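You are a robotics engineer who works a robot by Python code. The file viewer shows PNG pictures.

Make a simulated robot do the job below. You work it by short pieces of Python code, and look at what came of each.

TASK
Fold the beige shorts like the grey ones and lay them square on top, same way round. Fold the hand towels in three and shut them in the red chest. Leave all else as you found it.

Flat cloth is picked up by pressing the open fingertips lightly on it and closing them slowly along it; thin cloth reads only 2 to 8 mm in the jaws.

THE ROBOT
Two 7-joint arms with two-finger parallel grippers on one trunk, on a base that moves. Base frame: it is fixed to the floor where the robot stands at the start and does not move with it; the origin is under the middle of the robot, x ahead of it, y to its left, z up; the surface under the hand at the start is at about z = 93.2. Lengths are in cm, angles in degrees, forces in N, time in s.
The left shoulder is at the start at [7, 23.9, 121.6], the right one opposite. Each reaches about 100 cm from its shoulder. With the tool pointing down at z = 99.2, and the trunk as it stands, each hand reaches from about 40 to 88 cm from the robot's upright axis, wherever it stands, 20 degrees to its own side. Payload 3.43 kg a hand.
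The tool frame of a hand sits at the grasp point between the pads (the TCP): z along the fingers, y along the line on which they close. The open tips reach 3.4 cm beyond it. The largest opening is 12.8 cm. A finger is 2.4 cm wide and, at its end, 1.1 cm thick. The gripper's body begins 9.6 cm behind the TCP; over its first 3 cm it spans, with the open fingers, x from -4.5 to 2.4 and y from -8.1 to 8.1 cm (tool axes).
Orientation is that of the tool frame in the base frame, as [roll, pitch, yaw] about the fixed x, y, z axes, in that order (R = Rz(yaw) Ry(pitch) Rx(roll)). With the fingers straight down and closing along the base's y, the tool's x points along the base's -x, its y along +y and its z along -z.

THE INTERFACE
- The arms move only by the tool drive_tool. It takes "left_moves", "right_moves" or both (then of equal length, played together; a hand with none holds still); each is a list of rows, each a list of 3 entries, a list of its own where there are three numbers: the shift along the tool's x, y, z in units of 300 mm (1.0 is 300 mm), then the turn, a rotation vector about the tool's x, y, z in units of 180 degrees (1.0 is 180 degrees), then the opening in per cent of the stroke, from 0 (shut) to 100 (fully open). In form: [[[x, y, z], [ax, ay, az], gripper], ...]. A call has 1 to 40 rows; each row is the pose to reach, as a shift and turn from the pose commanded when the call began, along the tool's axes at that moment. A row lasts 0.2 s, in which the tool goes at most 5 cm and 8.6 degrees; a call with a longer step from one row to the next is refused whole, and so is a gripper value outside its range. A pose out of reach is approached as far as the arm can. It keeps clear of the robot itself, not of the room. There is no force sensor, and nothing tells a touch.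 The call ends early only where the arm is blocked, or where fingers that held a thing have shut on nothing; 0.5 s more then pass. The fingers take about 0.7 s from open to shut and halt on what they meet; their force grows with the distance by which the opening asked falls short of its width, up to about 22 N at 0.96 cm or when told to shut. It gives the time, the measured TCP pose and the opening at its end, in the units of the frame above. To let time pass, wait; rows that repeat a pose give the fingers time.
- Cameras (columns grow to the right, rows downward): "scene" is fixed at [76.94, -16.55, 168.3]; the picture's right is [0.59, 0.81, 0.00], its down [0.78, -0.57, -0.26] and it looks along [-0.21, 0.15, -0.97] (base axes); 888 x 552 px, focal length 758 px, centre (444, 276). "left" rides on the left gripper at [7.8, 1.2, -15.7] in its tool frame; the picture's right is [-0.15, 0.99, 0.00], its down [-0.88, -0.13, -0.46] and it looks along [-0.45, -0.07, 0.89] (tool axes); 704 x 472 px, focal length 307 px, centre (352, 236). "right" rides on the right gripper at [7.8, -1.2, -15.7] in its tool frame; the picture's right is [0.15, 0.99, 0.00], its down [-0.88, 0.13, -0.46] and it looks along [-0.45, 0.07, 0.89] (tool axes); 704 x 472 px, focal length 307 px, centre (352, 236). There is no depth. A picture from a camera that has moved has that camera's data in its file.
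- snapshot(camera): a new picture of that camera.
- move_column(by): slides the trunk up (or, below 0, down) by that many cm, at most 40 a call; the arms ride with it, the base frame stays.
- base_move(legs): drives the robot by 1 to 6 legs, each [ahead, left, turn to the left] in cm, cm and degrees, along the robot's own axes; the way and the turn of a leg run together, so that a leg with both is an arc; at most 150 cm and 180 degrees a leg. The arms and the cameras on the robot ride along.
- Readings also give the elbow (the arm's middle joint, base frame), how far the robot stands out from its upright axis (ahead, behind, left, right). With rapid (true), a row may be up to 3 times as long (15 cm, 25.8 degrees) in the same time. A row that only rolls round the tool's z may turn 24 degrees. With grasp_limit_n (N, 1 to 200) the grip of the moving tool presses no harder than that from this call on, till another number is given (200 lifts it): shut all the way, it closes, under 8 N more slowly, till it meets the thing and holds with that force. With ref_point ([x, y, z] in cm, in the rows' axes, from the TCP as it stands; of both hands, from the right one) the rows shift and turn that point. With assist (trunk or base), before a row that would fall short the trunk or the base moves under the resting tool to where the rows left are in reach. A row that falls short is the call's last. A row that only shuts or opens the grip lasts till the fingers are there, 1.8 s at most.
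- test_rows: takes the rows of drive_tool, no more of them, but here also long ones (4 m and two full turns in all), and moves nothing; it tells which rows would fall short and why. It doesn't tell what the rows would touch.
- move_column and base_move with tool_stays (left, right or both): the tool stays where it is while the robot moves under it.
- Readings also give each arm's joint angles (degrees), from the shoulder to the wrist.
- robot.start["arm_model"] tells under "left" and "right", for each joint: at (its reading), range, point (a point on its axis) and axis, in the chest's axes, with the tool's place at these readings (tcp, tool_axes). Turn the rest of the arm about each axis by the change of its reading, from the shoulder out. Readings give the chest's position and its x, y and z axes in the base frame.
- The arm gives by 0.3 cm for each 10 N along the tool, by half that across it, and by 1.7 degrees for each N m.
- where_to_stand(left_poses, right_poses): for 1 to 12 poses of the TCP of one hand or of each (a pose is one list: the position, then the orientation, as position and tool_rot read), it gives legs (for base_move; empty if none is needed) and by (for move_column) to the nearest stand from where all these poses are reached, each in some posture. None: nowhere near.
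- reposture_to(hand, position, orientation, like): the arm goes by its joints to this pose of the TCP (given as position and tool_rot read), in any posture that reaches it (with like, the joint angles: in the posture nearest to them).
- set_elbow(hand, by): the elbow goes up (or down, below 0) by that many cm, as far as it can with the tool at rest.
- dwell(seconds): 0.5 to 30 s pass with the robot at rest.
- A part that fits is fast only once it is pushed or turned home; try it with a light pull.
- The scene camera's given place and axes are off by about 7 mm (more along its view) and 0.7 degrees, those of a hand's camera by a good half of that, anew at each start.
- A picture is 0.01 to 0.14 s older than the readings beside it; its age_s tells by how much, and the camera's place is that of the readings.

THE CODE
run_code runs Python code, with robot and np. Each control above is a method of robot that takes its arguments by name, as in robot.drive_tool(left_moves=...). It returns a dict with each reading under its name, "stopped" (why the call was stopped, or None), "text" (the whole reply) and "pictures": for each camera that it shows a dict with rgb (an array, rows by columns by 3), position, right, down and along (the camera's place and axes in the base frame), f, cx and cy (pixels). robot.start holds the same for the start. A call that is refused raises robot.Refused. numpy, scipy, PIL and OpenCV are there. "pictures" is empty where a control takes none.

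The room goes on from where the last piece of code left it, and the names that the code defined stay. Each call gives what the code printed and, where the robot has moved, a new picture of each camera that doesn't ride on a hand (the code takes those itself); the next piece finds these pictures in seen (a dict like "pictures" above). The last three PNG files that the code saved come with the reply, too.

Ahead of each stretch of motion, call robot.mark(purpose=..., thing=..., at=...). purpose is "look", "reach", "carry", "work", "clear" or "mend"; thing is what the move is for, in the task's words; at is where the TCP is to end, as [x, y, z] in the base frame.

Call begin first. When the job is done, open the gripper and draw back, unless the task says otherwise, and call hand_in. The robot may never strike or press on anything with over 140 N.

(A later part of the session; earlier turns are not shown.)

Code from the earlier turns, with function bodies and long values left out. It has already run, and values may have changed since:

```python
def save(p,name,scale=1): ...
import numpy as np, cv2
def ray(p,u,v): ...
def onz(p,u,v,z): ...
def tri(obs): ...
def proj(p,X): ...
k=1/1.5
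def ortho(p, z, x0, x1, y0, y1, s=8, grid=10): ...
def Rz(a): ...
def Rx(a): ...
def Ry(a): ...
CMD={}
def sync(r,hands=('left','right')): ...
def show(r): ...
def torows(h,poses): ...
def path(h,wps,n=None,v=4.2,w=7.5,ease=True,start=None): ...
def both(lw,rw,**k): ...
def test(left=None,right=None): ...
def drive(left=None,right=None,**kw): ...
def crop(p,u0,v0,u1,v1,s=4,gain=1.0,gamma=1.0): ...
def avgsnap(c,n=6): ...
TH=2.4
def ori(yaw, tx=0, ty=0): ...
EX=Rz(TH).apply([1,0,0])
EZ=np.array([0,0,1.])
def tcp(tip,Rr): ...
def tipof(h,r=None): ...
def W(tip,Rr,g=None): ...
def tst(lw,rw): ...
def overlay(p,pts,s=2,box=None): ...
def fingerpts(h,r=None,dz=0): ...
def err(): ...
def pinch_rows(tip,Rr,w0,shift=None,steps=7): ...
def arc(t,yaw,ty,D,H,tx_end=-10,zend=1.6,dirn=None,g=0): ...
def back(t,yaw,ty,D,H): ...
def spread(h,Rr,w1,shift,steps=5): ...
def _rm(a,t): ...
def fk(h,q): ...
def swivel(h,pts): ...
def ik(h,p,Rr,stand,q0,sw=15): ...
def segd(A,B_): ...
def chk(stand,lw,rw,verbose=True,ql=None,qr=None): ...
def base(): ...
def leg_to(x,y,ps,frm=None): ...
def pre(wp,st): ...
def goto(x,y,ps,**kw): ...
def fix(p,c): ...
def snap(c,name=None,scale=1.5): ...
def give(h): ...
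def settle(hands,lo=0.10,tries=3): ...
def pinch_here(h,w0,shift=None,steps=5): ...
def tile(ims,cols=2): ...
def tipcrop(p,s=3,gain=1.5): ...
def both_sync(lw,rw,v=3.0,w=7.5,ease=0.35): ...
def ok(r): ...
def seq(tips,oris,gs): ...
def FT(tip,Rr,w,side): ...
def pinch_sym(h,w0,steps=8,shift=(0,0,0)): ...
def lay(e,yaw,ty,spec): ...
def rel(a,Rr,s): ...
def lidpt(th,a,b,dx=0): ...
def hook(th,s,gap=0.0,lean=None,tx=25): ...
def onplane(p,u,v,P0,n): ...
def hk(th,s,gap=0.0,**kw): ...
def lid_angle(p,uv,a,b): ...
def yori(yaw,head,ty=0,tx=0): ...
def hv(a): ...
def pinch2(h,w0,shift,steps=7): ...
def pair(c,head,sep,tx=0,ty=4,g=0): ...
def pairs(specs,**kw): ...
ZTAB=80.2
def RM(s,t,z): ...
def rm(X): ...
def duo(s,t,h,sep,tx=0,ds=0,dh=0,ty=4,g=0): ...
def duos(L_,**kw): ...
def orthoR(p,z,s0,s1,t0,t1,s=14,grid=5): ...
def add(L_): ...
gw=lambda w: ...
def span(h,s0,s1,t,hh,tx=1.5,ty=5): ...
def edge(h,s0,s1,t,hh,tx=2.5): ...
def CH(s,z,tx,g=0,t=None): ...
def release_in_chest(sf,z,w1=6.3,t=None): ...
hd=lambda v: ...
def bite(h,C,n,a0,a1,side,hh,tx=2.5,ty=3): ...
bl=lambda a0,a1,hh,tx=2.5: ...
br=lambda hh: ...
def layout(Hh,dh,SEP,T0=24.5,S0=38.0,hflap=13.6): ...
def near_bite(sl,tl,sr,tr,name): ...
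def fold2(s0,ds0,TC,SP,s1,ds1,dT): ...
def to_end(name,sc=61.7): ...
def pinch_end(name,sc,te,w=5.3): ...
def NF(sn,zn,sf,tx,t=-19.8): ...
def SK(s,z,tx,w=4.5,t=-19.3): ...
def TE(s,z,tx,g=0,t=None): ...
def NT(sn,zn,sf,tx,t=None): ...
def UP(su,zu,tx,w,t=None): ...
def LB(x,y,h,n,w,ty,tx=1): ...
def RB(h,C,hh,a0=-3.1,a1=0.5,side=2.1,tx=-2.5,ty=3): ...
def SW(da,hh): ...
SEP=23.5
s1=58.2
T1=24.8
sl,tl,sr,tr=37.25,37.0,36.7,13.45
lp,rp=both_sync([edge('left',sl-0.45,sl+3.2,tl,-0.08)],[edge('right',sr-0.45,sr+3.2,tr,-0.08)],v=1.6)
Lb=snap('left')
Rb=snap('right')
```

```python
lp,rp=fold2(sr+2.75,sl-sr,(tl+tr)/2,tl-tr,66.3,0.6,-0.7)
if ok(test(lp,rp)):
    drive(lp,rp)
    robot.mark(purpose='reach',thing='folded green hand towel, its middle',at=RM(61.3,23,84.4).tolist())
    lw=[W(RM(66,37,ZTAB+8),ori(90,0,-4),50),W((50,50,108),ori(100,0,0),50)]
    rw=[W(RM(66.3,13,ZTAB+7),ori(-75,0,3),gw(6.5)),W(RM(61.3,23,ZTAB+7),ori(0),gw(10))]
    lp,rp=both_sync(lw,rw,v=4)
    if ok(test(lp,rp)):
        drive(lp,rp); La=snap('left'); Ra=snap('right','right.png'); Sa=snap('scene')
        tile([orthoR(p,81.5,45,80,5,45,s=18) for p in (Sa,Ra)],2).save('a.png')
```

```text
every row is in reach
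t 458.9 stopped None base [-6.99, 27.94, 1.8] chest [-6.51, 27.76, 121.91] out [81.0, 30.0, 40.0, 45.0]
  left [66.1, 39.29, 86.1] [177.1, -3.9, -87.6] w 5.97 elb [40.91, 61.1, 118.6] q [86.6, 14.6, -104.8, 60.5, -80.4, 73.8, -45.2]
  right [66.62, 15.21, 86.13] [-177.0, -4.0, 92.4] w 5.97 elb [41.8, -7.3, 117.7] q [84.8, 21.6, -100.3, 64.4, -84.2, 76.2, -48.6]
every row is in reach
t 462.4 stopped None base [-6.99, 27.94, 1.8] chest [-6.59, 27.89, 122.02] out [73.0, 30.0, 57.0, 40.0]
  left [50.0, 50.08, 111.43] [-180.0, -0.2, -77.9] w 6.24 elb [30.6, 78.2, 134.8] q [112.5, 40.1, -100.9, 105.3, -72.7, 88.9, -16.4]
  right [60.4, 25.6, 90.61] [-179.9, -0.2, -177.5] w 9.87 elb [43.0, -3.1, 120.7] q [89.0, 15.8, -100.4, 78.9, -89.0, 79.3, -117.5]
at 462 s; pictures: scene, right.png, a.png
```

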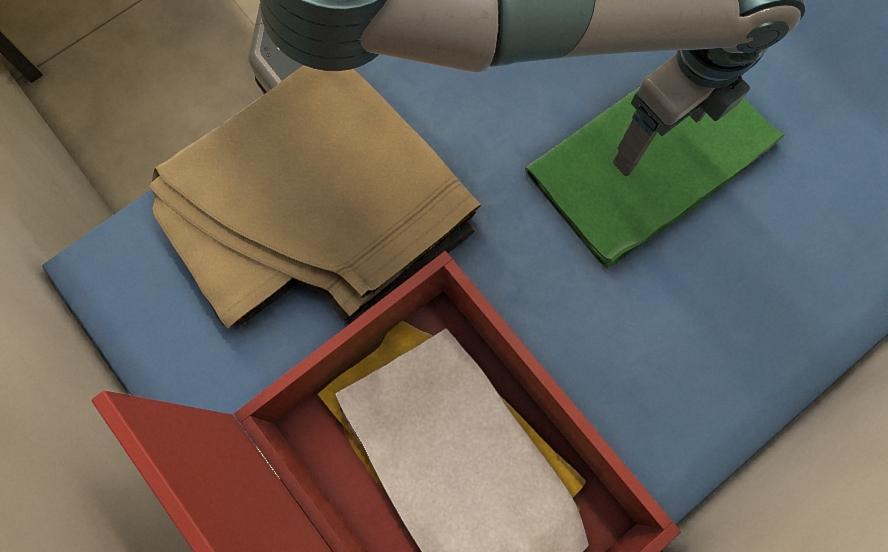

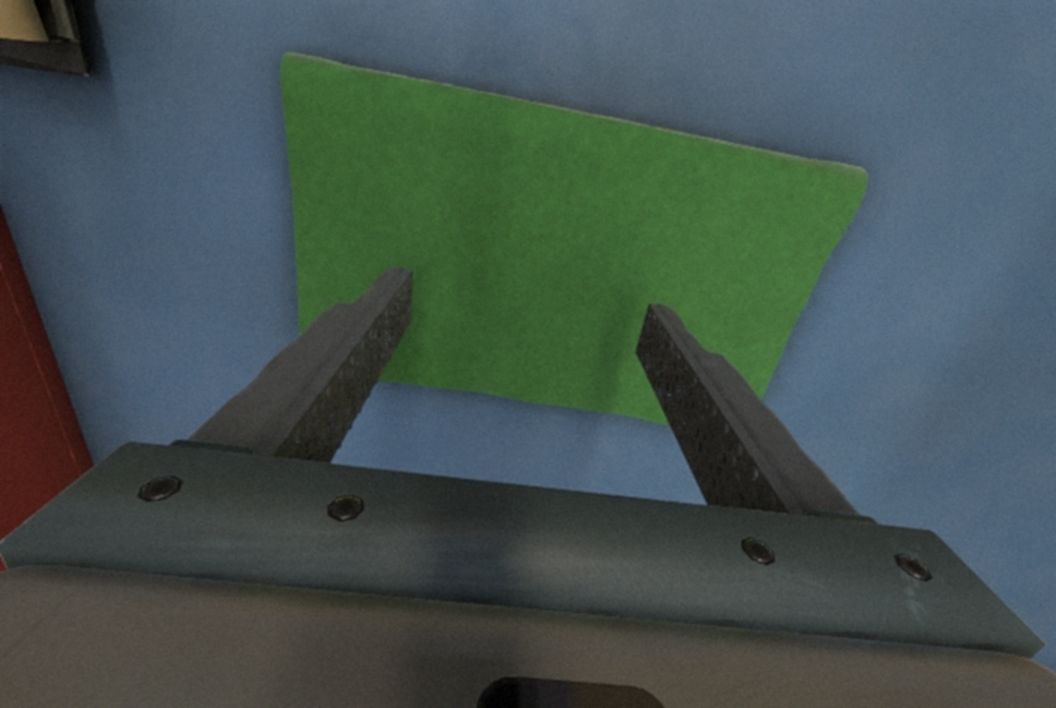

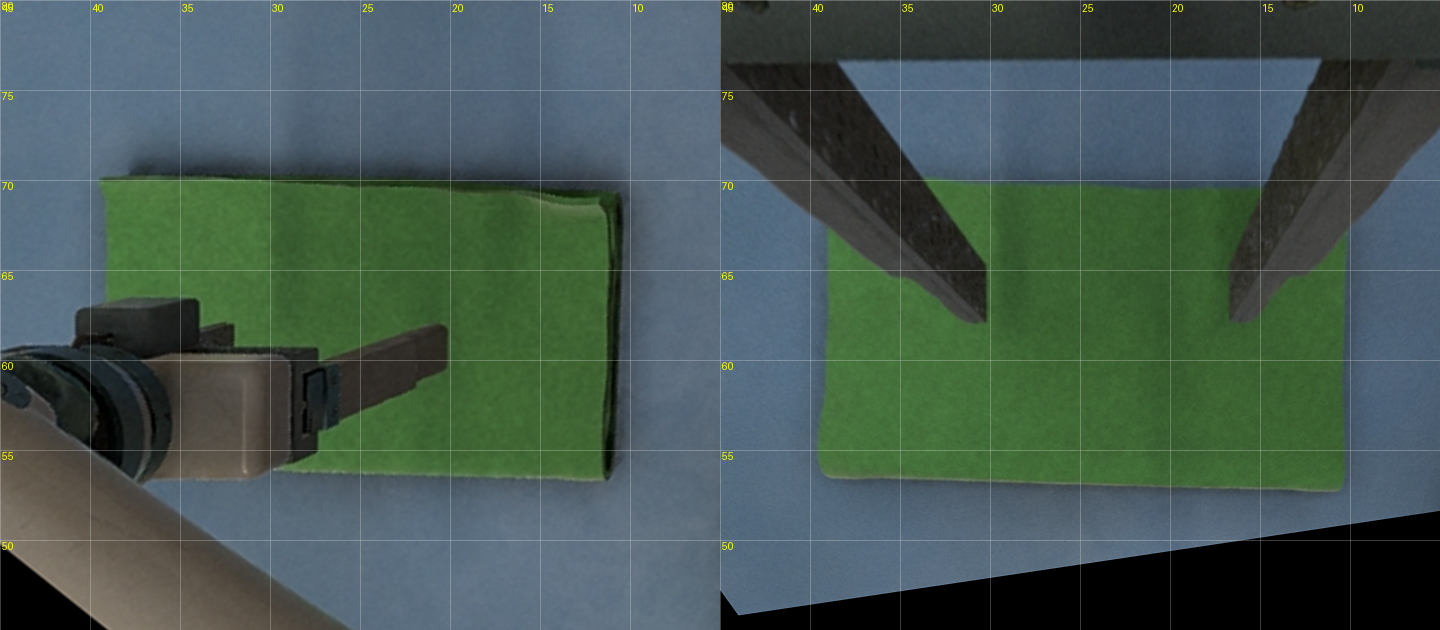

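```python
def SL(s,t,yaw,z=80.6): return W(RM(s,t,z),ori(yaw),gw(10))
wps=[SL(55,23.6,-24),SL(46,23.8,-58),SL(38,22.6,-84),SL(33.5,22,-90)]
b=base(); chk((b[0],b[1],b[2],121.5),None,wps)
drive(right=path('right',[SL(61.4,22.4,-1.7,82.6),SL(61.4,22.4,-1.7)],v=2.0)); settle(['right'],lo=0.18)
dz=CMD['right'][0][2]-SL(61.4,22.4,-1.7)[0][2]; print(dz)
robot.mark(purpose='carry',thing='folded green hand towel: slide it to the table edge for a flat grip',at=wps[-1][0].tolist())
rp=path('right',[(p+EZ*dz,R_,g) for p,R_,g in wps],v=1.9,w=5)
if ok(test(right=rp)):
    drive(right=rp); print(give('right')); P=snap('right','right.png'); S=snap('scene')
    tile([orthoR(p,81.2,16,56,5,37,s=20) for p in (S,P)]).save('a.png')
```

```text
R e0.0 q[  88   17 -109   89  -92   71  -84] elb[ 42.  -4. 119.] 
R e0.0 q[  89   19 -111  107  -98   70  -34] elb[ 42.  -6. 120.] 
R e0.0 q[  88   21 -113  121 -104   71    6] elb[ 42.  -7. 119.] 
R e0.0 q[  88   21 -114  128 -107   72   20] elb[ 42.  -7. 119.] 
t 463.7 stopped None base [-6.99, 27.94, 1.8] chest [-6.73, 27.89, 122.05] out [73.0, 30.0, 57.0, 40.0]
  left [49.88, 50.13, 111.42] [-180.0, -0.2, -77.9] w 6.24 elb [30.6, 78.2, 134.8] q [112.4, 40.2, -101.0, 105.4, -72.8, 88.9, -16.4]
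  right [60.54, 25.04, 84.38] [179.8, 0.0, -179.3] w 9.87 elb [42.7, -2.8, 116.9] q [83.9, 15.4, -102.1, 76.0, -92.5, 75.0, -117.2]
give {'right': np.float64(0.38)}
0.0
every row is in reach
t 468.7 stopped None base [-6.99, 27.94, 1.8] chest [-6.67, 27.88, 121.91] out [65.0, 30.0, 57.0, 46.0]
  left [49.99, 50.12, 111.37] [179.9, -0.2, -77.9] w 6.24 elb [30.6, 78.2, 134.7] q [112.5, 40.1, -101.0, 105.1, -72.7, 89.0, -16.5]
  right [32.77, 23.5, 84.33] [179.5, -0.1, 92.5] w 9.83 elb [40.6, -9.0, 113.1] q [78.4, 23.8, -103.1, 129.4, -110.3, 83.5, 17.5]
0.3299999999999983
at 469 s; pictures: scene, right.png, a.png
```

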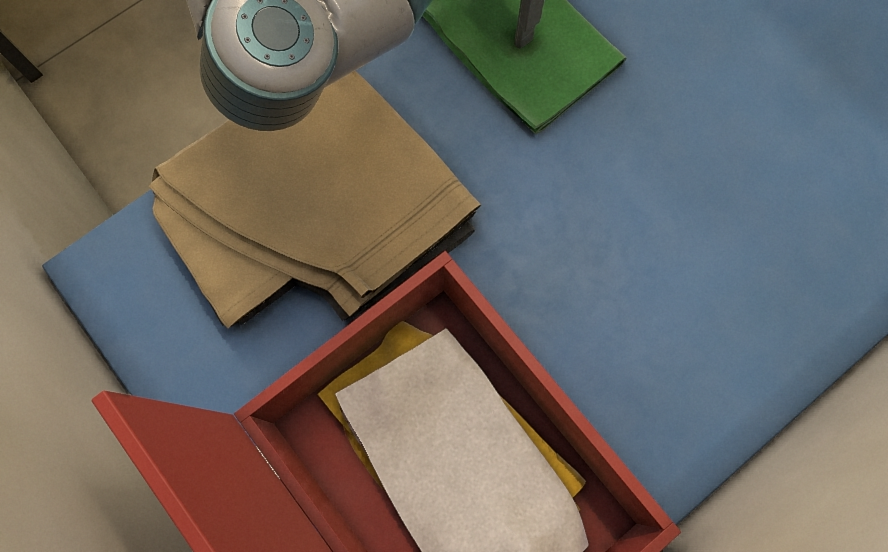

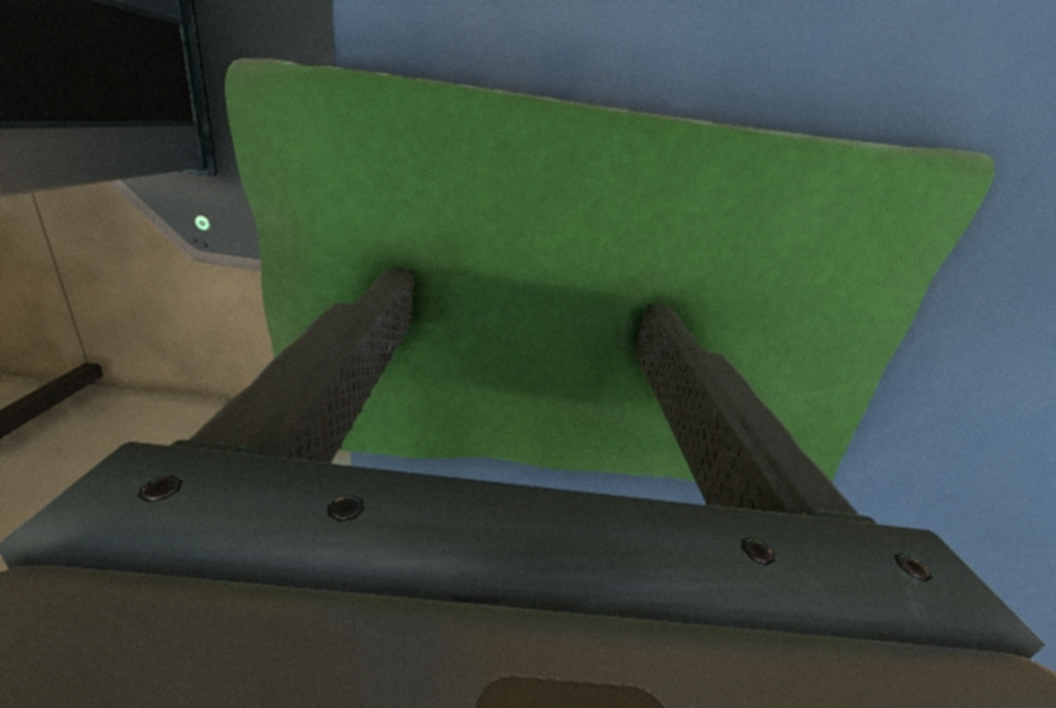

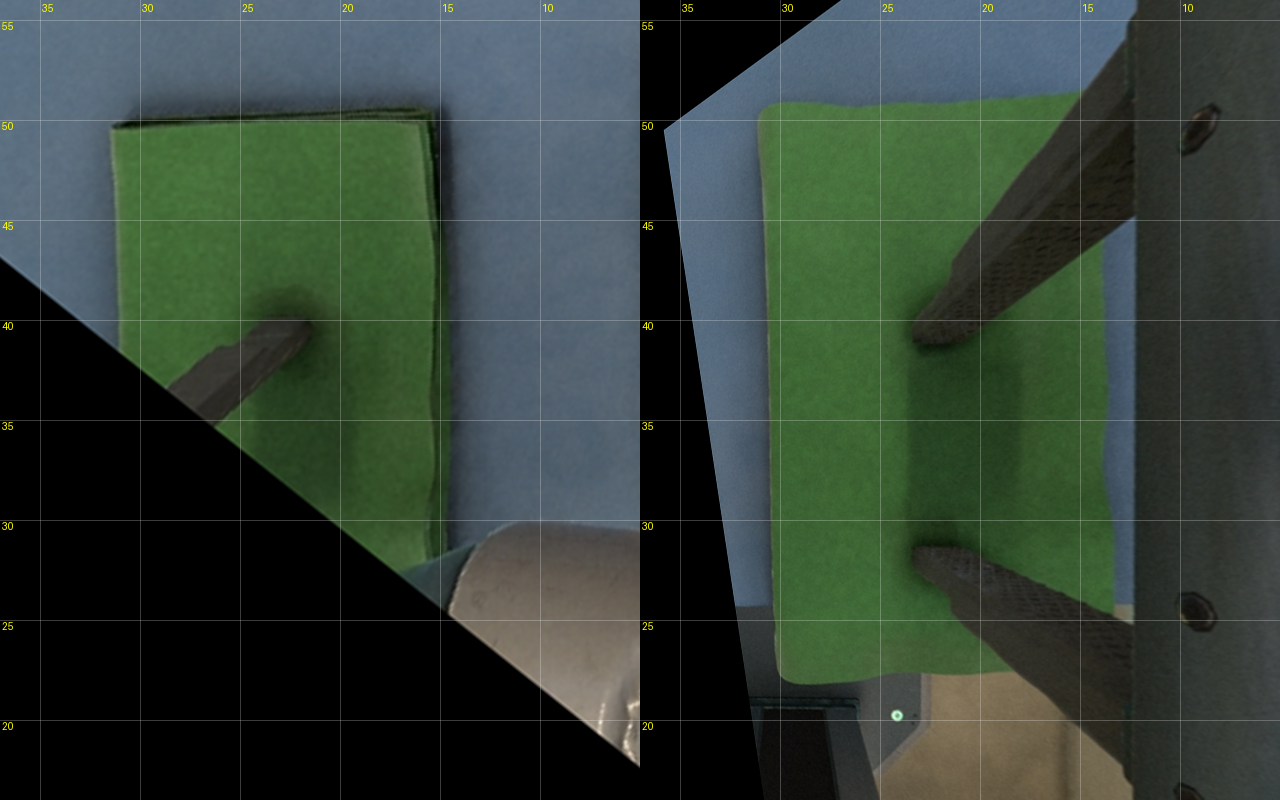

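```python
TL=22.3
robot.mark(purpose='reach',thing='folded green hand towel: its overhanging end, flat',at=UP(25.2,81,60,1)[0].tolist())
drive(right=[SL(32.9,22,-90),SL(32.9,22,-90,81.4),SL(33,22,-90,84.5),SL(34,21,-90,88),SL(36,19,-90,90.5)])
goto(-31,65,-21)
rp=path('right',[UP(19,88.5,28,8,t=29),UP(24.3,85,52,8),UP(26.0,83.2,60,7.2)],v=3.2,w=6)
if ok(test(right=rp)):
    drive(right=rp); err(); P=snap('right','right.png'); S=snap('scene')
    print([np.round(rm(onz(P,u*k,v*k,ZTAB)),2) for u,v in ((576,5),(569,60))])
```

```text
t 470.9 stopped None base [-6.99, 27.94, 1.8] chest [-6.66, 27.84, 121.81] out [65.0, 30.0, 57.0, 49.0]
  left [49.97, 50.06, 111.4] [179.9, -0.2, -77.9] w 6.24 elb [30.6, 78.1, 134.7] q [112.6, 40.1, -100.9, 105.2, -72.5, 89.1, -16.5]
  right [35.23, 20.49, 93.91] [179.7, 0.0, 92.3] w 9.87 elb [40.1, -12.8, 120.5] q [88.5, 29.4, -96.1, 132.1, -96.1, 85.9, 12.7]
t 473.7 stopped None base [-31.61, 64.42, -20.8] chest [-30.94, 63.96, 121.8] out [65.0, 30.0, 57.0, 49.0]
  left [29.9, 62.58, 111.32] [179.9, -0.1, -100.6] w 6.24 elb [22.8, 96.1, 134.6] q [112.5, 40.0, -100.9, 105.1, -72.6, 89.1, -16.6]
  right [4.81, 40.94, 93.74] [179.8, -0.1, 69.5] w 9.87 elb [-3.7, 8.4, 120.4] q [88.4, 29.6, -96.2, 132.1, -96.2, 85.8, 12.5]
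every row is in reach
t 477.3 stopped None base [-31.63, 64.46, -20.8] chest [-31.13, 64.11, 121.8] out [68.0, 30.0, 57.0, 58.0]
  left [29.78, 62.72, 111.38] [179.9, -0.2, -100.6] w 6.24 elb [22.8, 96.1, 134.6] q [112.5, 40.0, -100.9, 105.0, -72.6, 89.1, -16.6]
  right [20.17, 23.21, 81.87] [120.1, 0.0, 92.7] w 7.25 elb [-32.1, 11.2, 89.4] q [14.6, 39.6, -34.9, 116.6, -163.2, 46.1, -61.7]
left meas-cmd [-0.12  0.14  0.06] tip [ 29.77  62.71 107.98]
right meas-cmd [-0.13  0.04  0.09] tip [23.11 23.35 80.16]
[array([23.89, 33.57, 80.2 ]), array([24.03, 32.02, 80.2 ])]
at 477 s; pictures: scene, right.png
```

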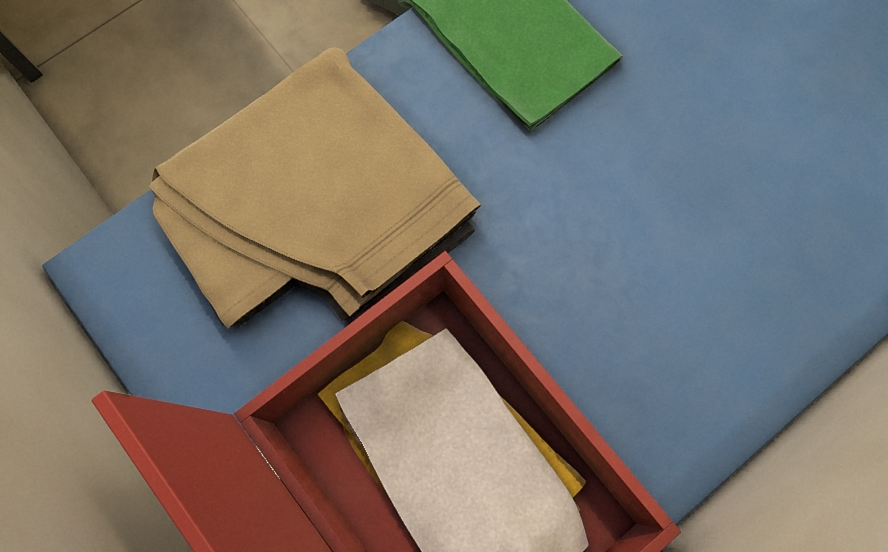

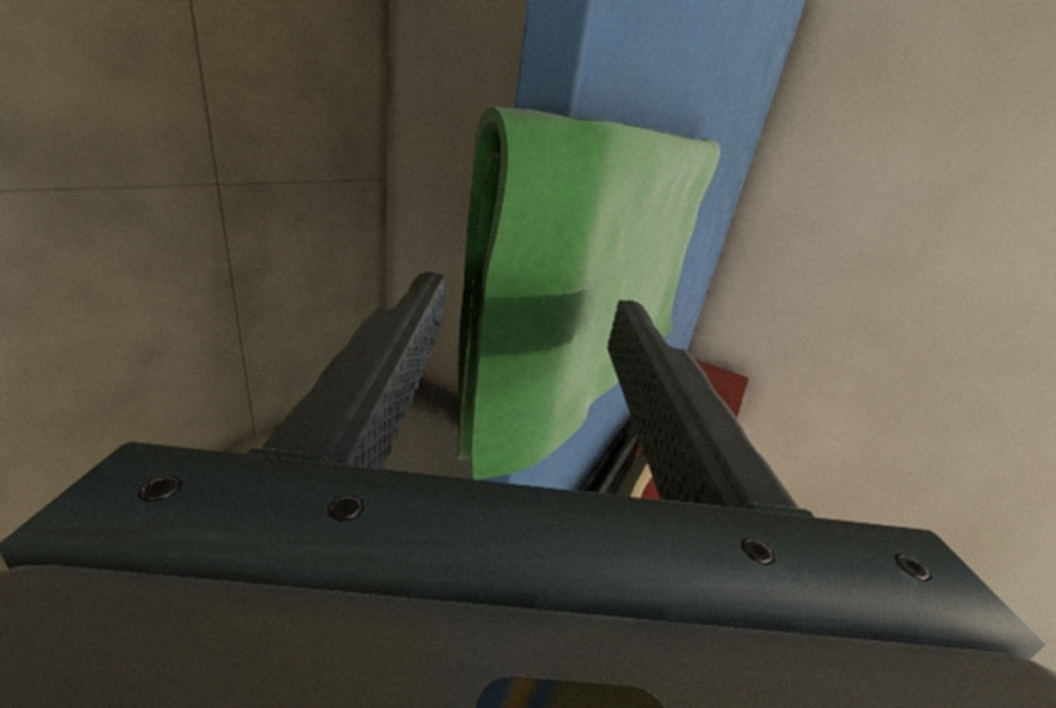

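```python
def on_t(p,u,v,t):
    o,d=ray(p,u,v); o_=rm(o); d_=Rz(-TH).apply(d); return o_+d_*(t-o_[1])/d_[1]
for uv in [(483,295),(482,320),(480,350),(466,295),(464,320),(463,350)]:
    print(uv,[np.round(on_t(P,uv[0]*k,uv[1]*k,t),1) for t in (22.3,)], np.round(rm(onz(P,uv[0]*k,uv[1]*k,79.5)),1))
print([np.round(rm(onz(P,u*k,v*k,ZTAB)),2) for u,v in ((586,5),(578,60),(572,105))])
crop(P,260,50,480,330,4,1.4).save('a.png')
```

```text
(483, 295) [array([24.3, 22.3, 77.6])] [21.3 23.6 79.5]
(482, 320) [array([21.8, 22.3, 79.2])] [21.4 22.5 79.5]
(480, 350) [array([19.5, 22.3, 80.8])] [21.6 21.1 79.5]
(466, 295) [array([23.6, 22.3, 77.1])] [20.2 23.9 79.5]
(464, 320) [array([21.3, 22.3, 78.8])] [20.2 22.9 79.5]
(463, 350) [array([19.1, 22.3, 80.4])] [20.3 21.5 79.5]
[array([24.65, 33.75, 80.2 ]), array([24.76, 32.13, 80.2 ]), array([24.9 , 30.69, 80.2 ])]
at 477 s; pictures: a.png
```

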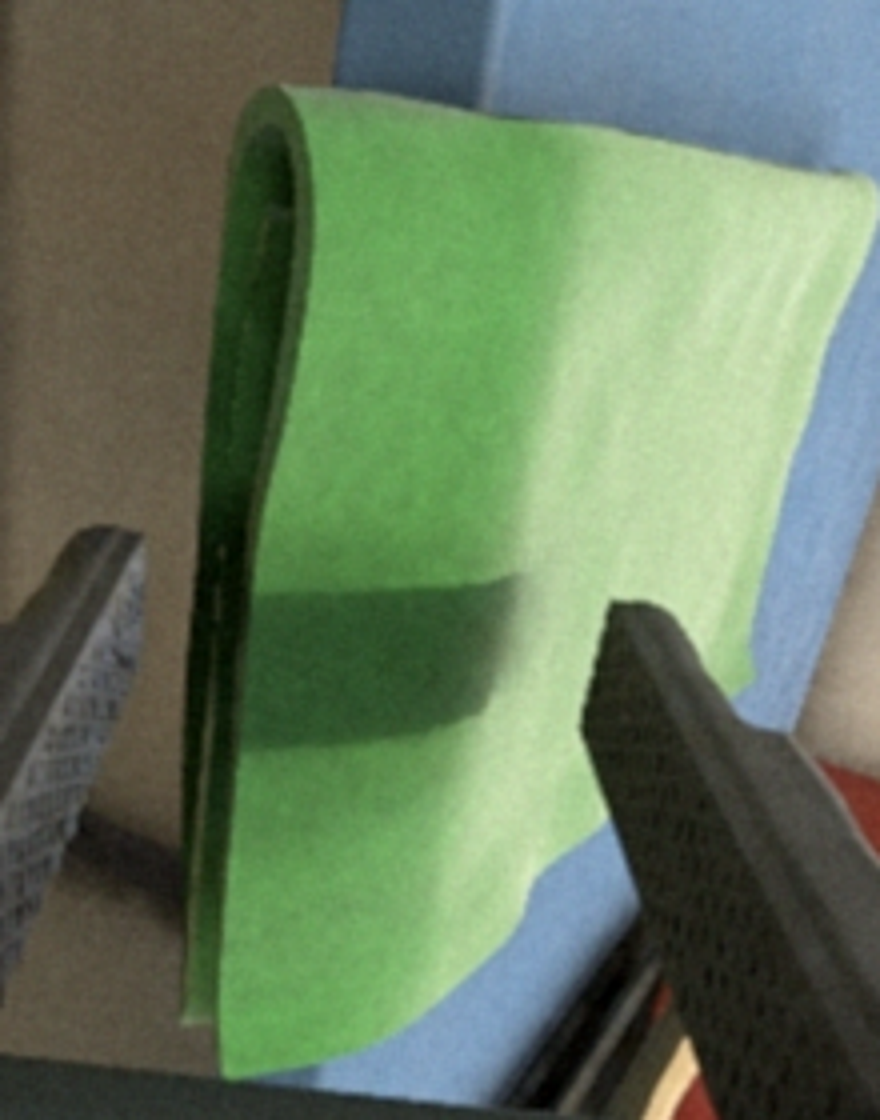

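```python
def LO(sl_,zl,w,tx=60):
    a=np.radians(tx); return TE(sl_+w/2*np.cos(a),zl+w/2*np.sin(a),tx,gw(w))
rp=[LO(23.5,76.5,7.1),LO(24.6,76.3,7),LO(24.6,77.2,6.1),LO(24.6,78.3,4.8),LO(24.6,79.3,3.4),LO(24.6,80.0,2.2),LO(24.6,80.5,1.0),LO(24.8,80.95,0),LO(24.8,80.95,0)]
drive(right=rp); err(); Pa=snap('right'); crop(Pa,230,40,500,320,4,1.4).save('a.png')
```

```text
t 479.6 stopped None base [-31.63, 64.46, -20.8] chest [-31.12, 64.11, 121.79] out [68.0, 30.0, 57.0, 58.0]
  left [29.78, 62.73, 111.38] [179.9, -0.2, -100.6] w 6.24 elb [22.8, 96.1, 134.6] q [112.5, 40.0, -100.9, 105.0, -72.6, 89.1, -16.6]
  right [20.88, 23.32, 82.73] [120.1, 0.0, 92.6] w 1.52 elb [-31.2, 11.1, 89.5] q [16.1, 39.2, -35.1, 116.7, -162.6, 47.5, -61.7]
left meas-cmd [-0.12  0.15  0.06] tip [ 29.77  62.72 107.98]
right meas-cmd [-0.02  0.12  0.08] tip [23.82 23.45 81.02]
at 480 s; pictures: scene, a.png
```

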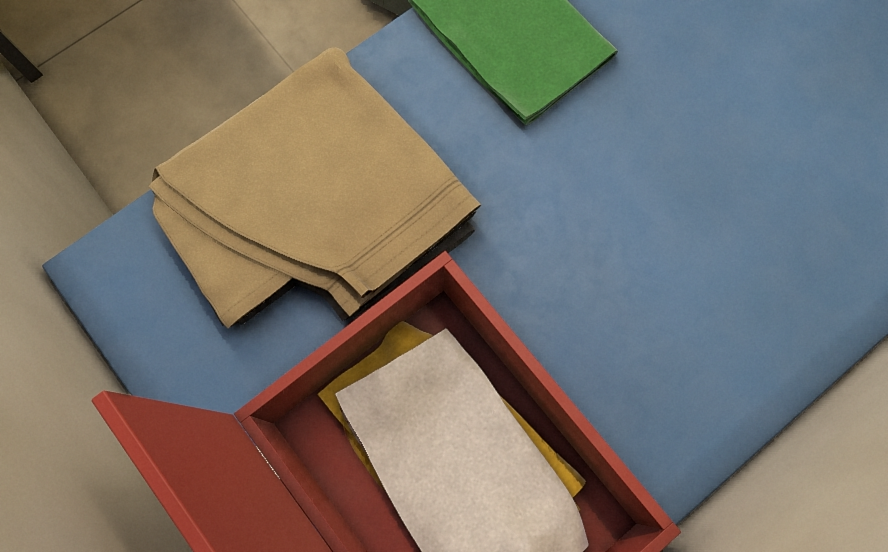

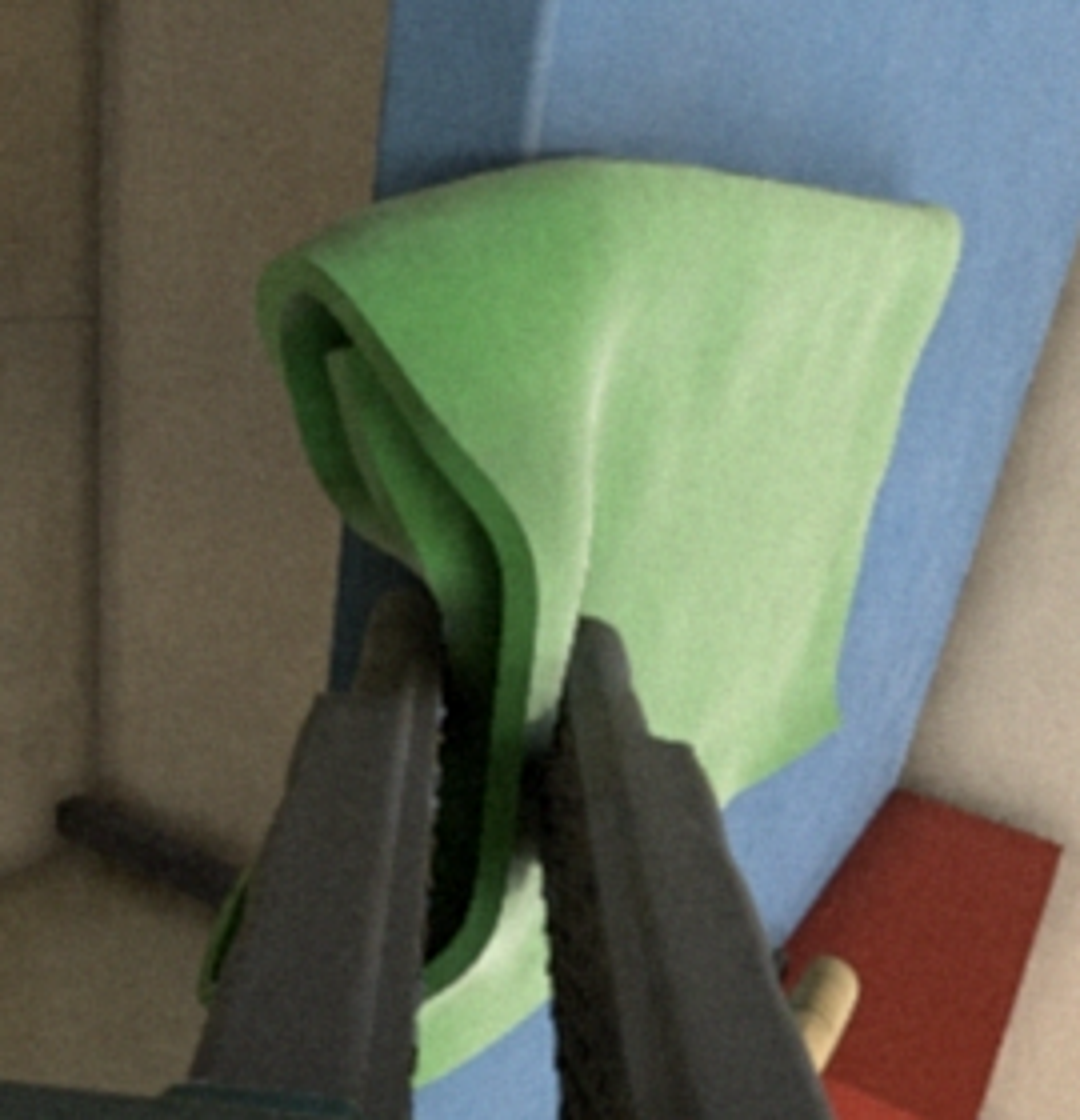

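```python
robot.mark(purpose='mend',thing='folded green hand towel: grip its end again, flat',at=UP(25.2,81,78,1)[0].tolist())
rp=[UP(25.2,81.6,60,2.4),UP(25.5,81.7,61,4.2),UP(25.9,81.6,62,6),UP(26.1,80.9,63,6.5),UP(26.1,80.65,64,6.6),UP(26.8,80.65,65,7),UP(27.5,80.65,66,7.6),UP(28.1,80.65,66,8.4)]
print([np.round(u[0],1) for u in rp]); test(right=rp+[UP(27,82.5,72,8),UP(25.8,82,78,7),UP(25.5,80.7,78,5),UP(25.2,81,78,1)])
drive(right=rp); err(); Pa=snap('right'); S=snap('scene'); crop(Pa,230,40,500,320,4,1.4).save('a.png')
orthoR(S,81.2,20,56,8,37,s=20).save('b.png')
```

```text
[array([20.7, 23.2, 82.3]), array([20.6, 23.2, 81.5]), array([20.5, 23.2, 80.5]), array([20.6, 23.2, 79.5]), array([20.6, 23.2, 79.2]), array([21.3, 23.2, 78.9]), array([21.9, 23.2, 78.6]), array([22.3, 23.3, 78.2])]
every row is in reach
t 481.7 stopped None base [-31.63, 64.46, -20.8] chest [-31.19, 64.17, 121.79] out [70.0, 30.0, 57.0, 52.0]
  left [29.73, 62.76, 111.4] [180.0, -0.2, -100.6] w 6.24 elb [22.8, 96.1, 134.6] q [112.5, 40.0, -100.9, 104.9, -72.6, 89.1, -16.6]
  right [22.16, 23.4, 78.43] [113.8, -0.1, 92.5] w 8.46 elb [-33.0, 17.8, 84.7] q [8.0, 29.8, -26.0, 108.3, -162.8, 35.2, -75.4]
left meas-cmd [-0.17  0.18  0.08] tip [ 29.73  62.75 108.  ]
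right meas-cmd [-0.17  0.14  0.23] tip [25.27 23.54 77.06]
at 482 s; pictures: scene, a.png, b.png
```

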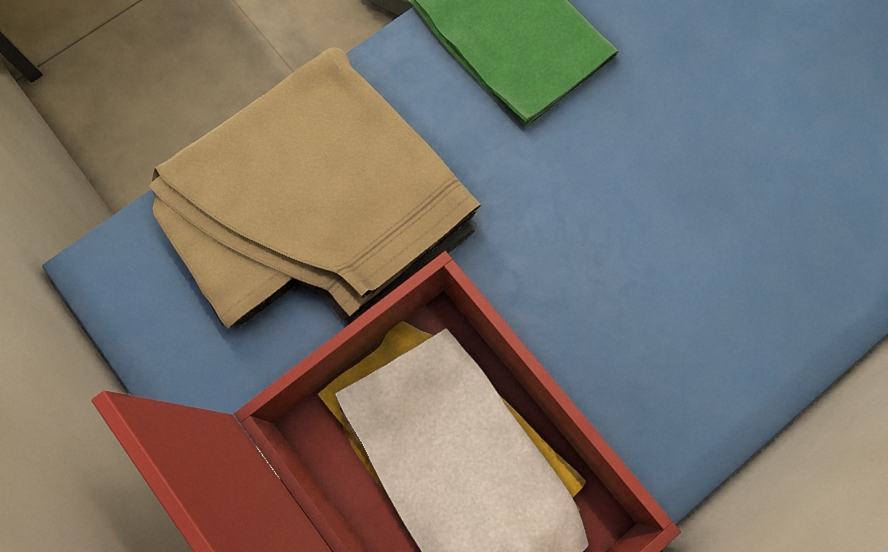

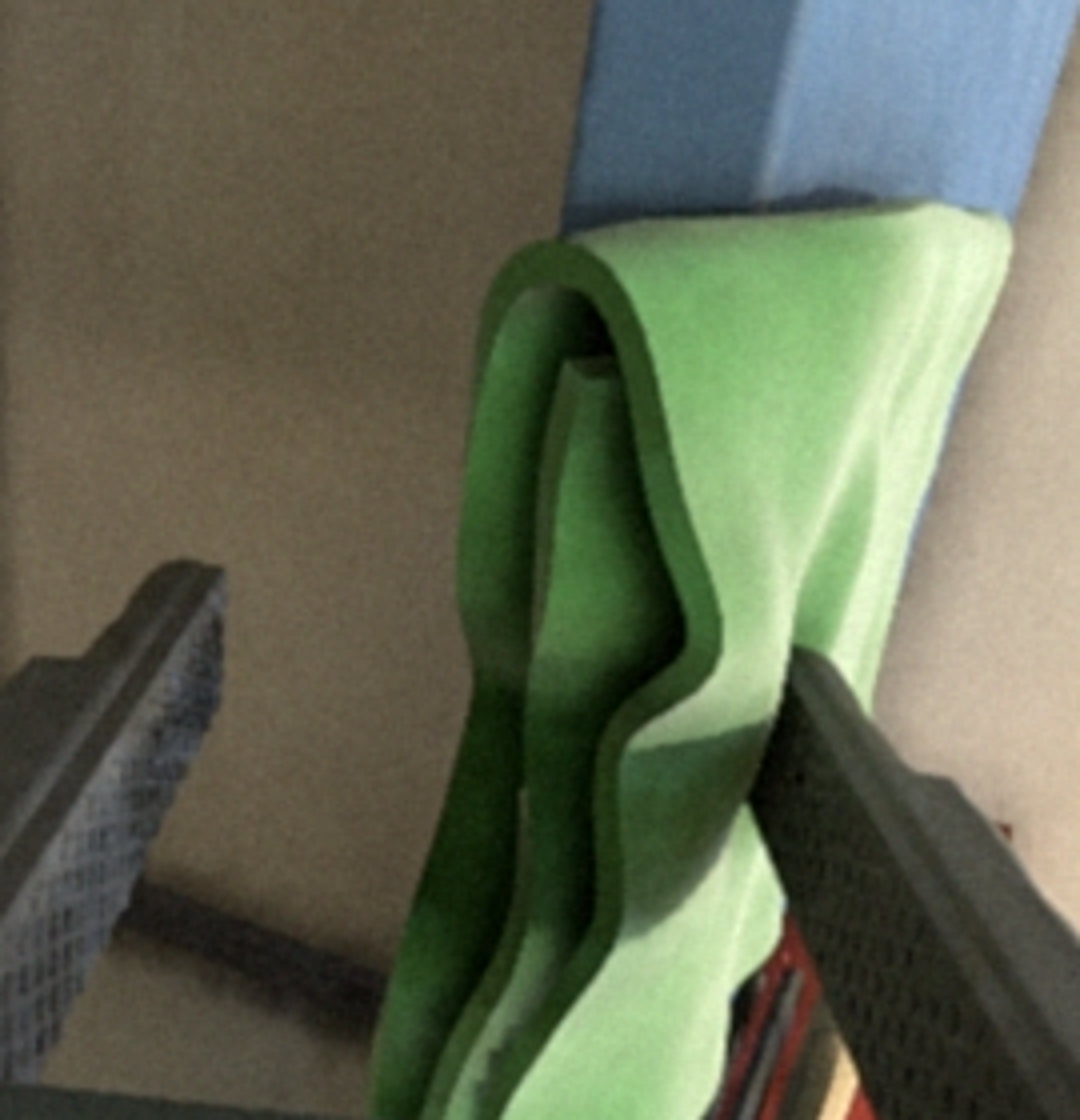

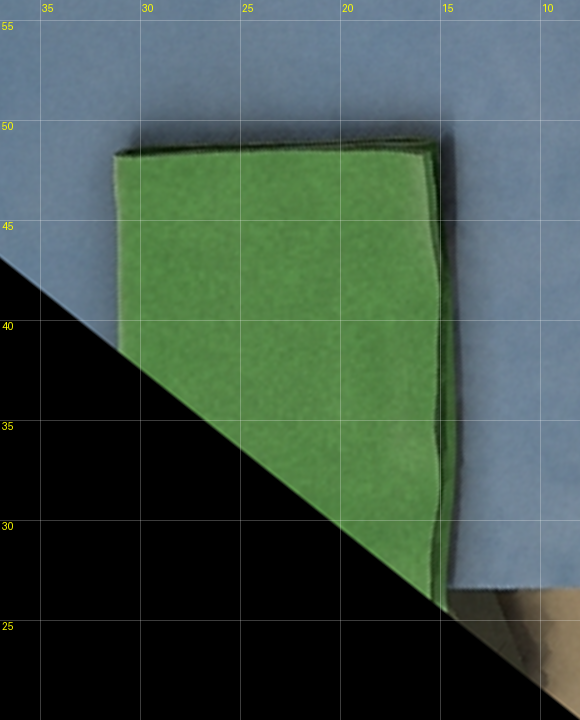

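```python
rp=[UP(27.5,80.7,66,8.2),UP(26.8,80.7,66,8.2),UP(26.2,80.75,66,8.2),UP(26.0,81.6,67,8.6),UP(25.6,82.8,71,9.4),UP(25.4,83.3,76,9.8),UP(25.4,83.4,80,10)]
if ok(test(right=rp)):
    drive(right=rp); err(); Pb=snap('right','right.png'); S=snap('scene'); crop(Pb,230,40,500,320,4,1.4).save('a.png')
    orthoR(S,81.2,20,56,8,37,s=20).save('b.png')
```

```text
every row is in reach
t 483.8 stopped None base [-31.63, 64.46, -20.8] chest [-31.14, 64.15, 121.85] out [67.0, 30.0, 57.0, 48.0]
  left [29.78, 62.75, 111.38] [179.9, -0.2, -100.6] w 6.24 elb [22.8, 96.1, 134.6] q [112.5, 40.0, -100.9, 104.9, -72.6, 89.1, -16.6]
  right [20.18, 23.3, 79.2] [100.1, 0.1, 92.3] w 9.87 elb [-37.1, 23.1, 82.3] q [-1.1, 23.9, -16.9, 106.2, -153.0, 17.1, -94.5]
left meas-cmd [-0.12  0.17  0.06] tip [ 29.77  62.74 107.98]
right meas-cmd [-0.05  0.13  0.13] tip [23.52 23.43 78.6 ]
at 484 s; pictures: scene, right.png, a.png, b.png
```

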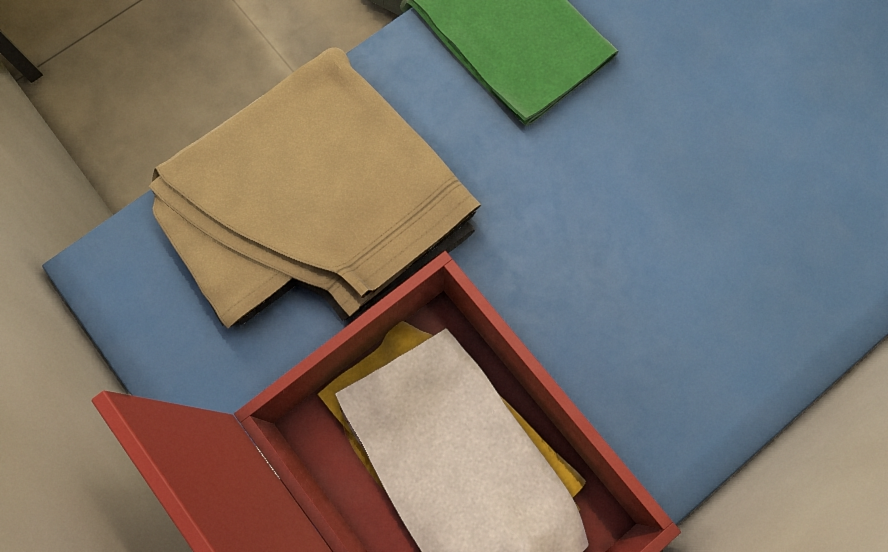

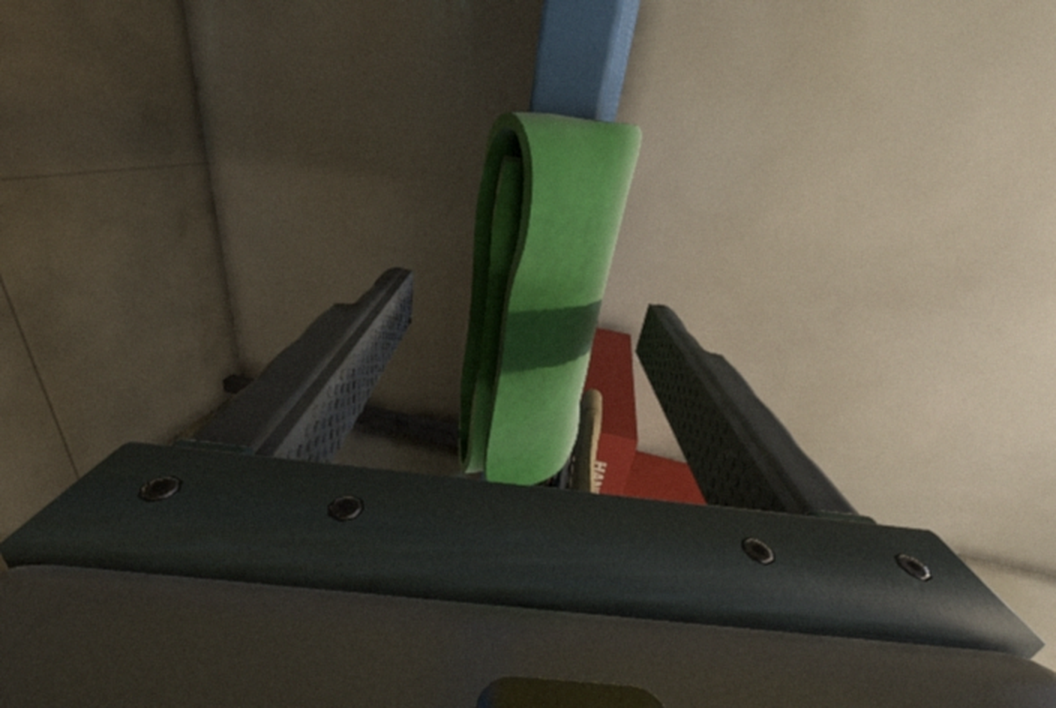

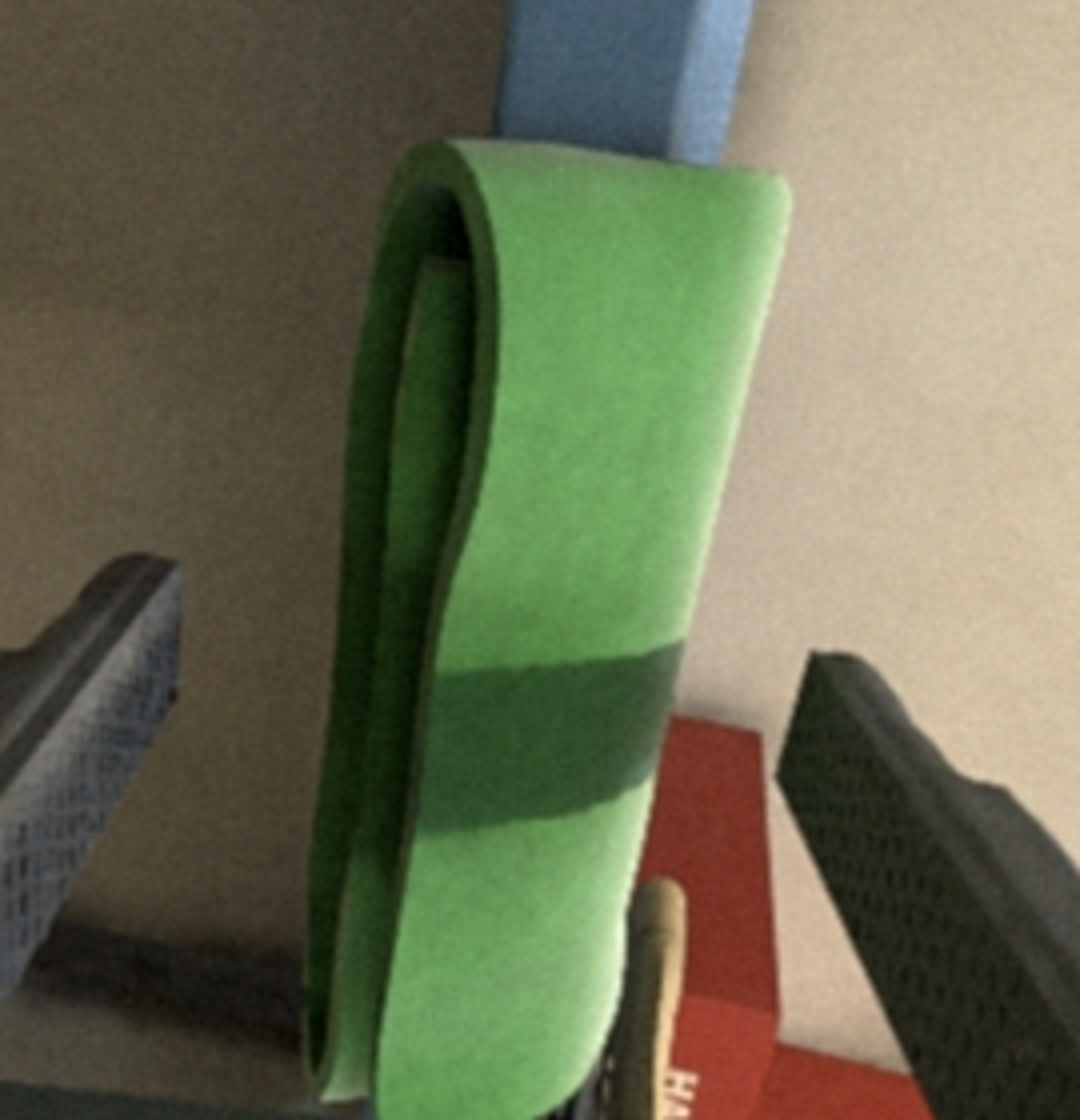

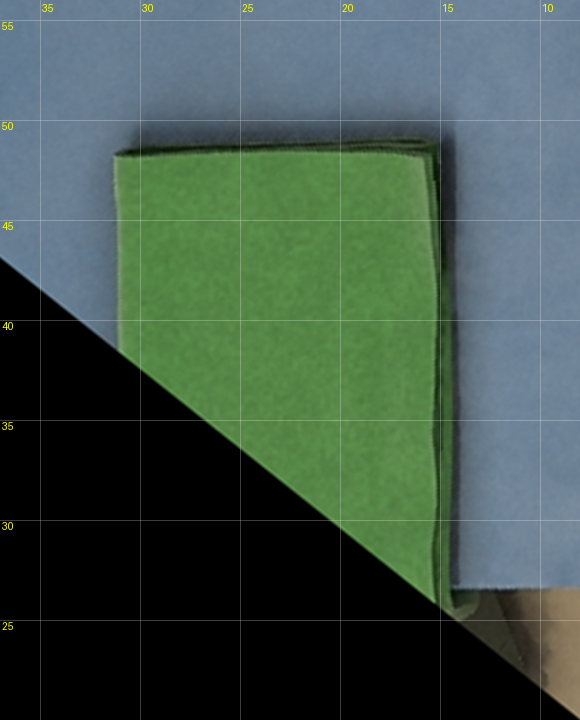

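```python
def on_s(p,u,v,s):
    o,d=ray(p,u,v); o_=rm(o); d_=Rz(-TH).apply(d); return o_+d_*(s-o_[0])/d_[0]
print(rm(np.array(Pb['position'])))
for nm,(x,y) in dict(bottom=(330,690),mid=(372,690),top=(425,690),bottom2=(322,780),top2=(412,790),tabletop=(688,100),tablebot=(503,100)).items():
    u,v=230+x/4,40+y/4
    print(nm,[np.round(on_s(Pb,u,v,s),1) for s in ((22,23.5) if 'table' not in nm else (25.35,))])
# earlier view, for a cross-check of the lowest edge
for uv in [(466,295),(464,320)]: print([np.round(on_s(P,uv[0]*k,uv[1]*k,s),1) for s in (22,23,24)])
```

```text
[ 5.4  30.13 80.85]
bottom [array([22. , 22.6, 76.6]), array([23.5, 22. , 76.2])]
mid [array([22. , 22.8, 77.2]), array([23.5, 22.1, 76.9])]
top [array([22., 23., 78.]), array([23.5, 22.3, 77.8])]
bottom2 [array([22. , 21.1, 76.6]), array([23.5, 20.3, 76.2])]
top2 [array([22. , 21.3, 78. ]), array([23.5, 20.5, 77.8])]
tabletop [array([25.4, 31.2, 80. ])]
tablebot [array([25.4, 30.8, 77.4])]
[array([22. , 23. , 78.2]), array([23. , 22.6, 77.5]), array([24. , 22.1, 76.8])]
[array([22. , 21.9, 78.2]), array([23. , 21.4, 77.5]), array([24. , 20.8, 76.8])]
at 484 s; pictures: none, as the robot has not moved
```

```python
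rp=[UP(26.8,83.2,79,10),UP(28.0,82.6,78,9.8),UP(28.4,81.4,78,9.4),UP(28.4,80.55,78,9.2),UP(28.4,80.5,78,9.2),UP(29.0,80.5,78,9.2),UP(29.6,80.5,78,9.2),UP(30.2,80.5,78,9.2)]
if ok(test(right=rp)):
    drive(right=rp); err(); Pb=snap('right'); S=snap('scene'); crop(Pb,230,40,500,320,4,1.4).save('a.png')
    orthoR(S,81.2,20,56,8,37,s=20).save('b.png')
```

```text
every row is in reach
t 485.8 stopped None base [-31.63, 64.46, -20.8] chest [-31.18, 64.19, 121.76] out [72.0, 30.0, 57.0, 45.0]
  left [29.76, 62.77, 111.37] [179.9, -0.2, -100.6] w 6.24 elb [22.8, 96.1, 134.6] q [112.5, 40.0, -100.9, 104.9, -72.6, 89.1, -16.7]
  right [24.84, 23.46, 77.03] [101.3, 0.3, 92.3] w 9.24 elb [-32.2, 24.9, 81.4] q [4.5, 19.1, -17.1, 97.7, -146.2, 17.7, -104.7]
left meas-cmd [-0.14  0.19  0.05] tip [ 29.75  62.76 107.97]
right meas-cmd [-0.12  0.09  0.32] tip [28.17 23.59 76.36]
at 486 s; pictures: scene, a.png, b.png
```

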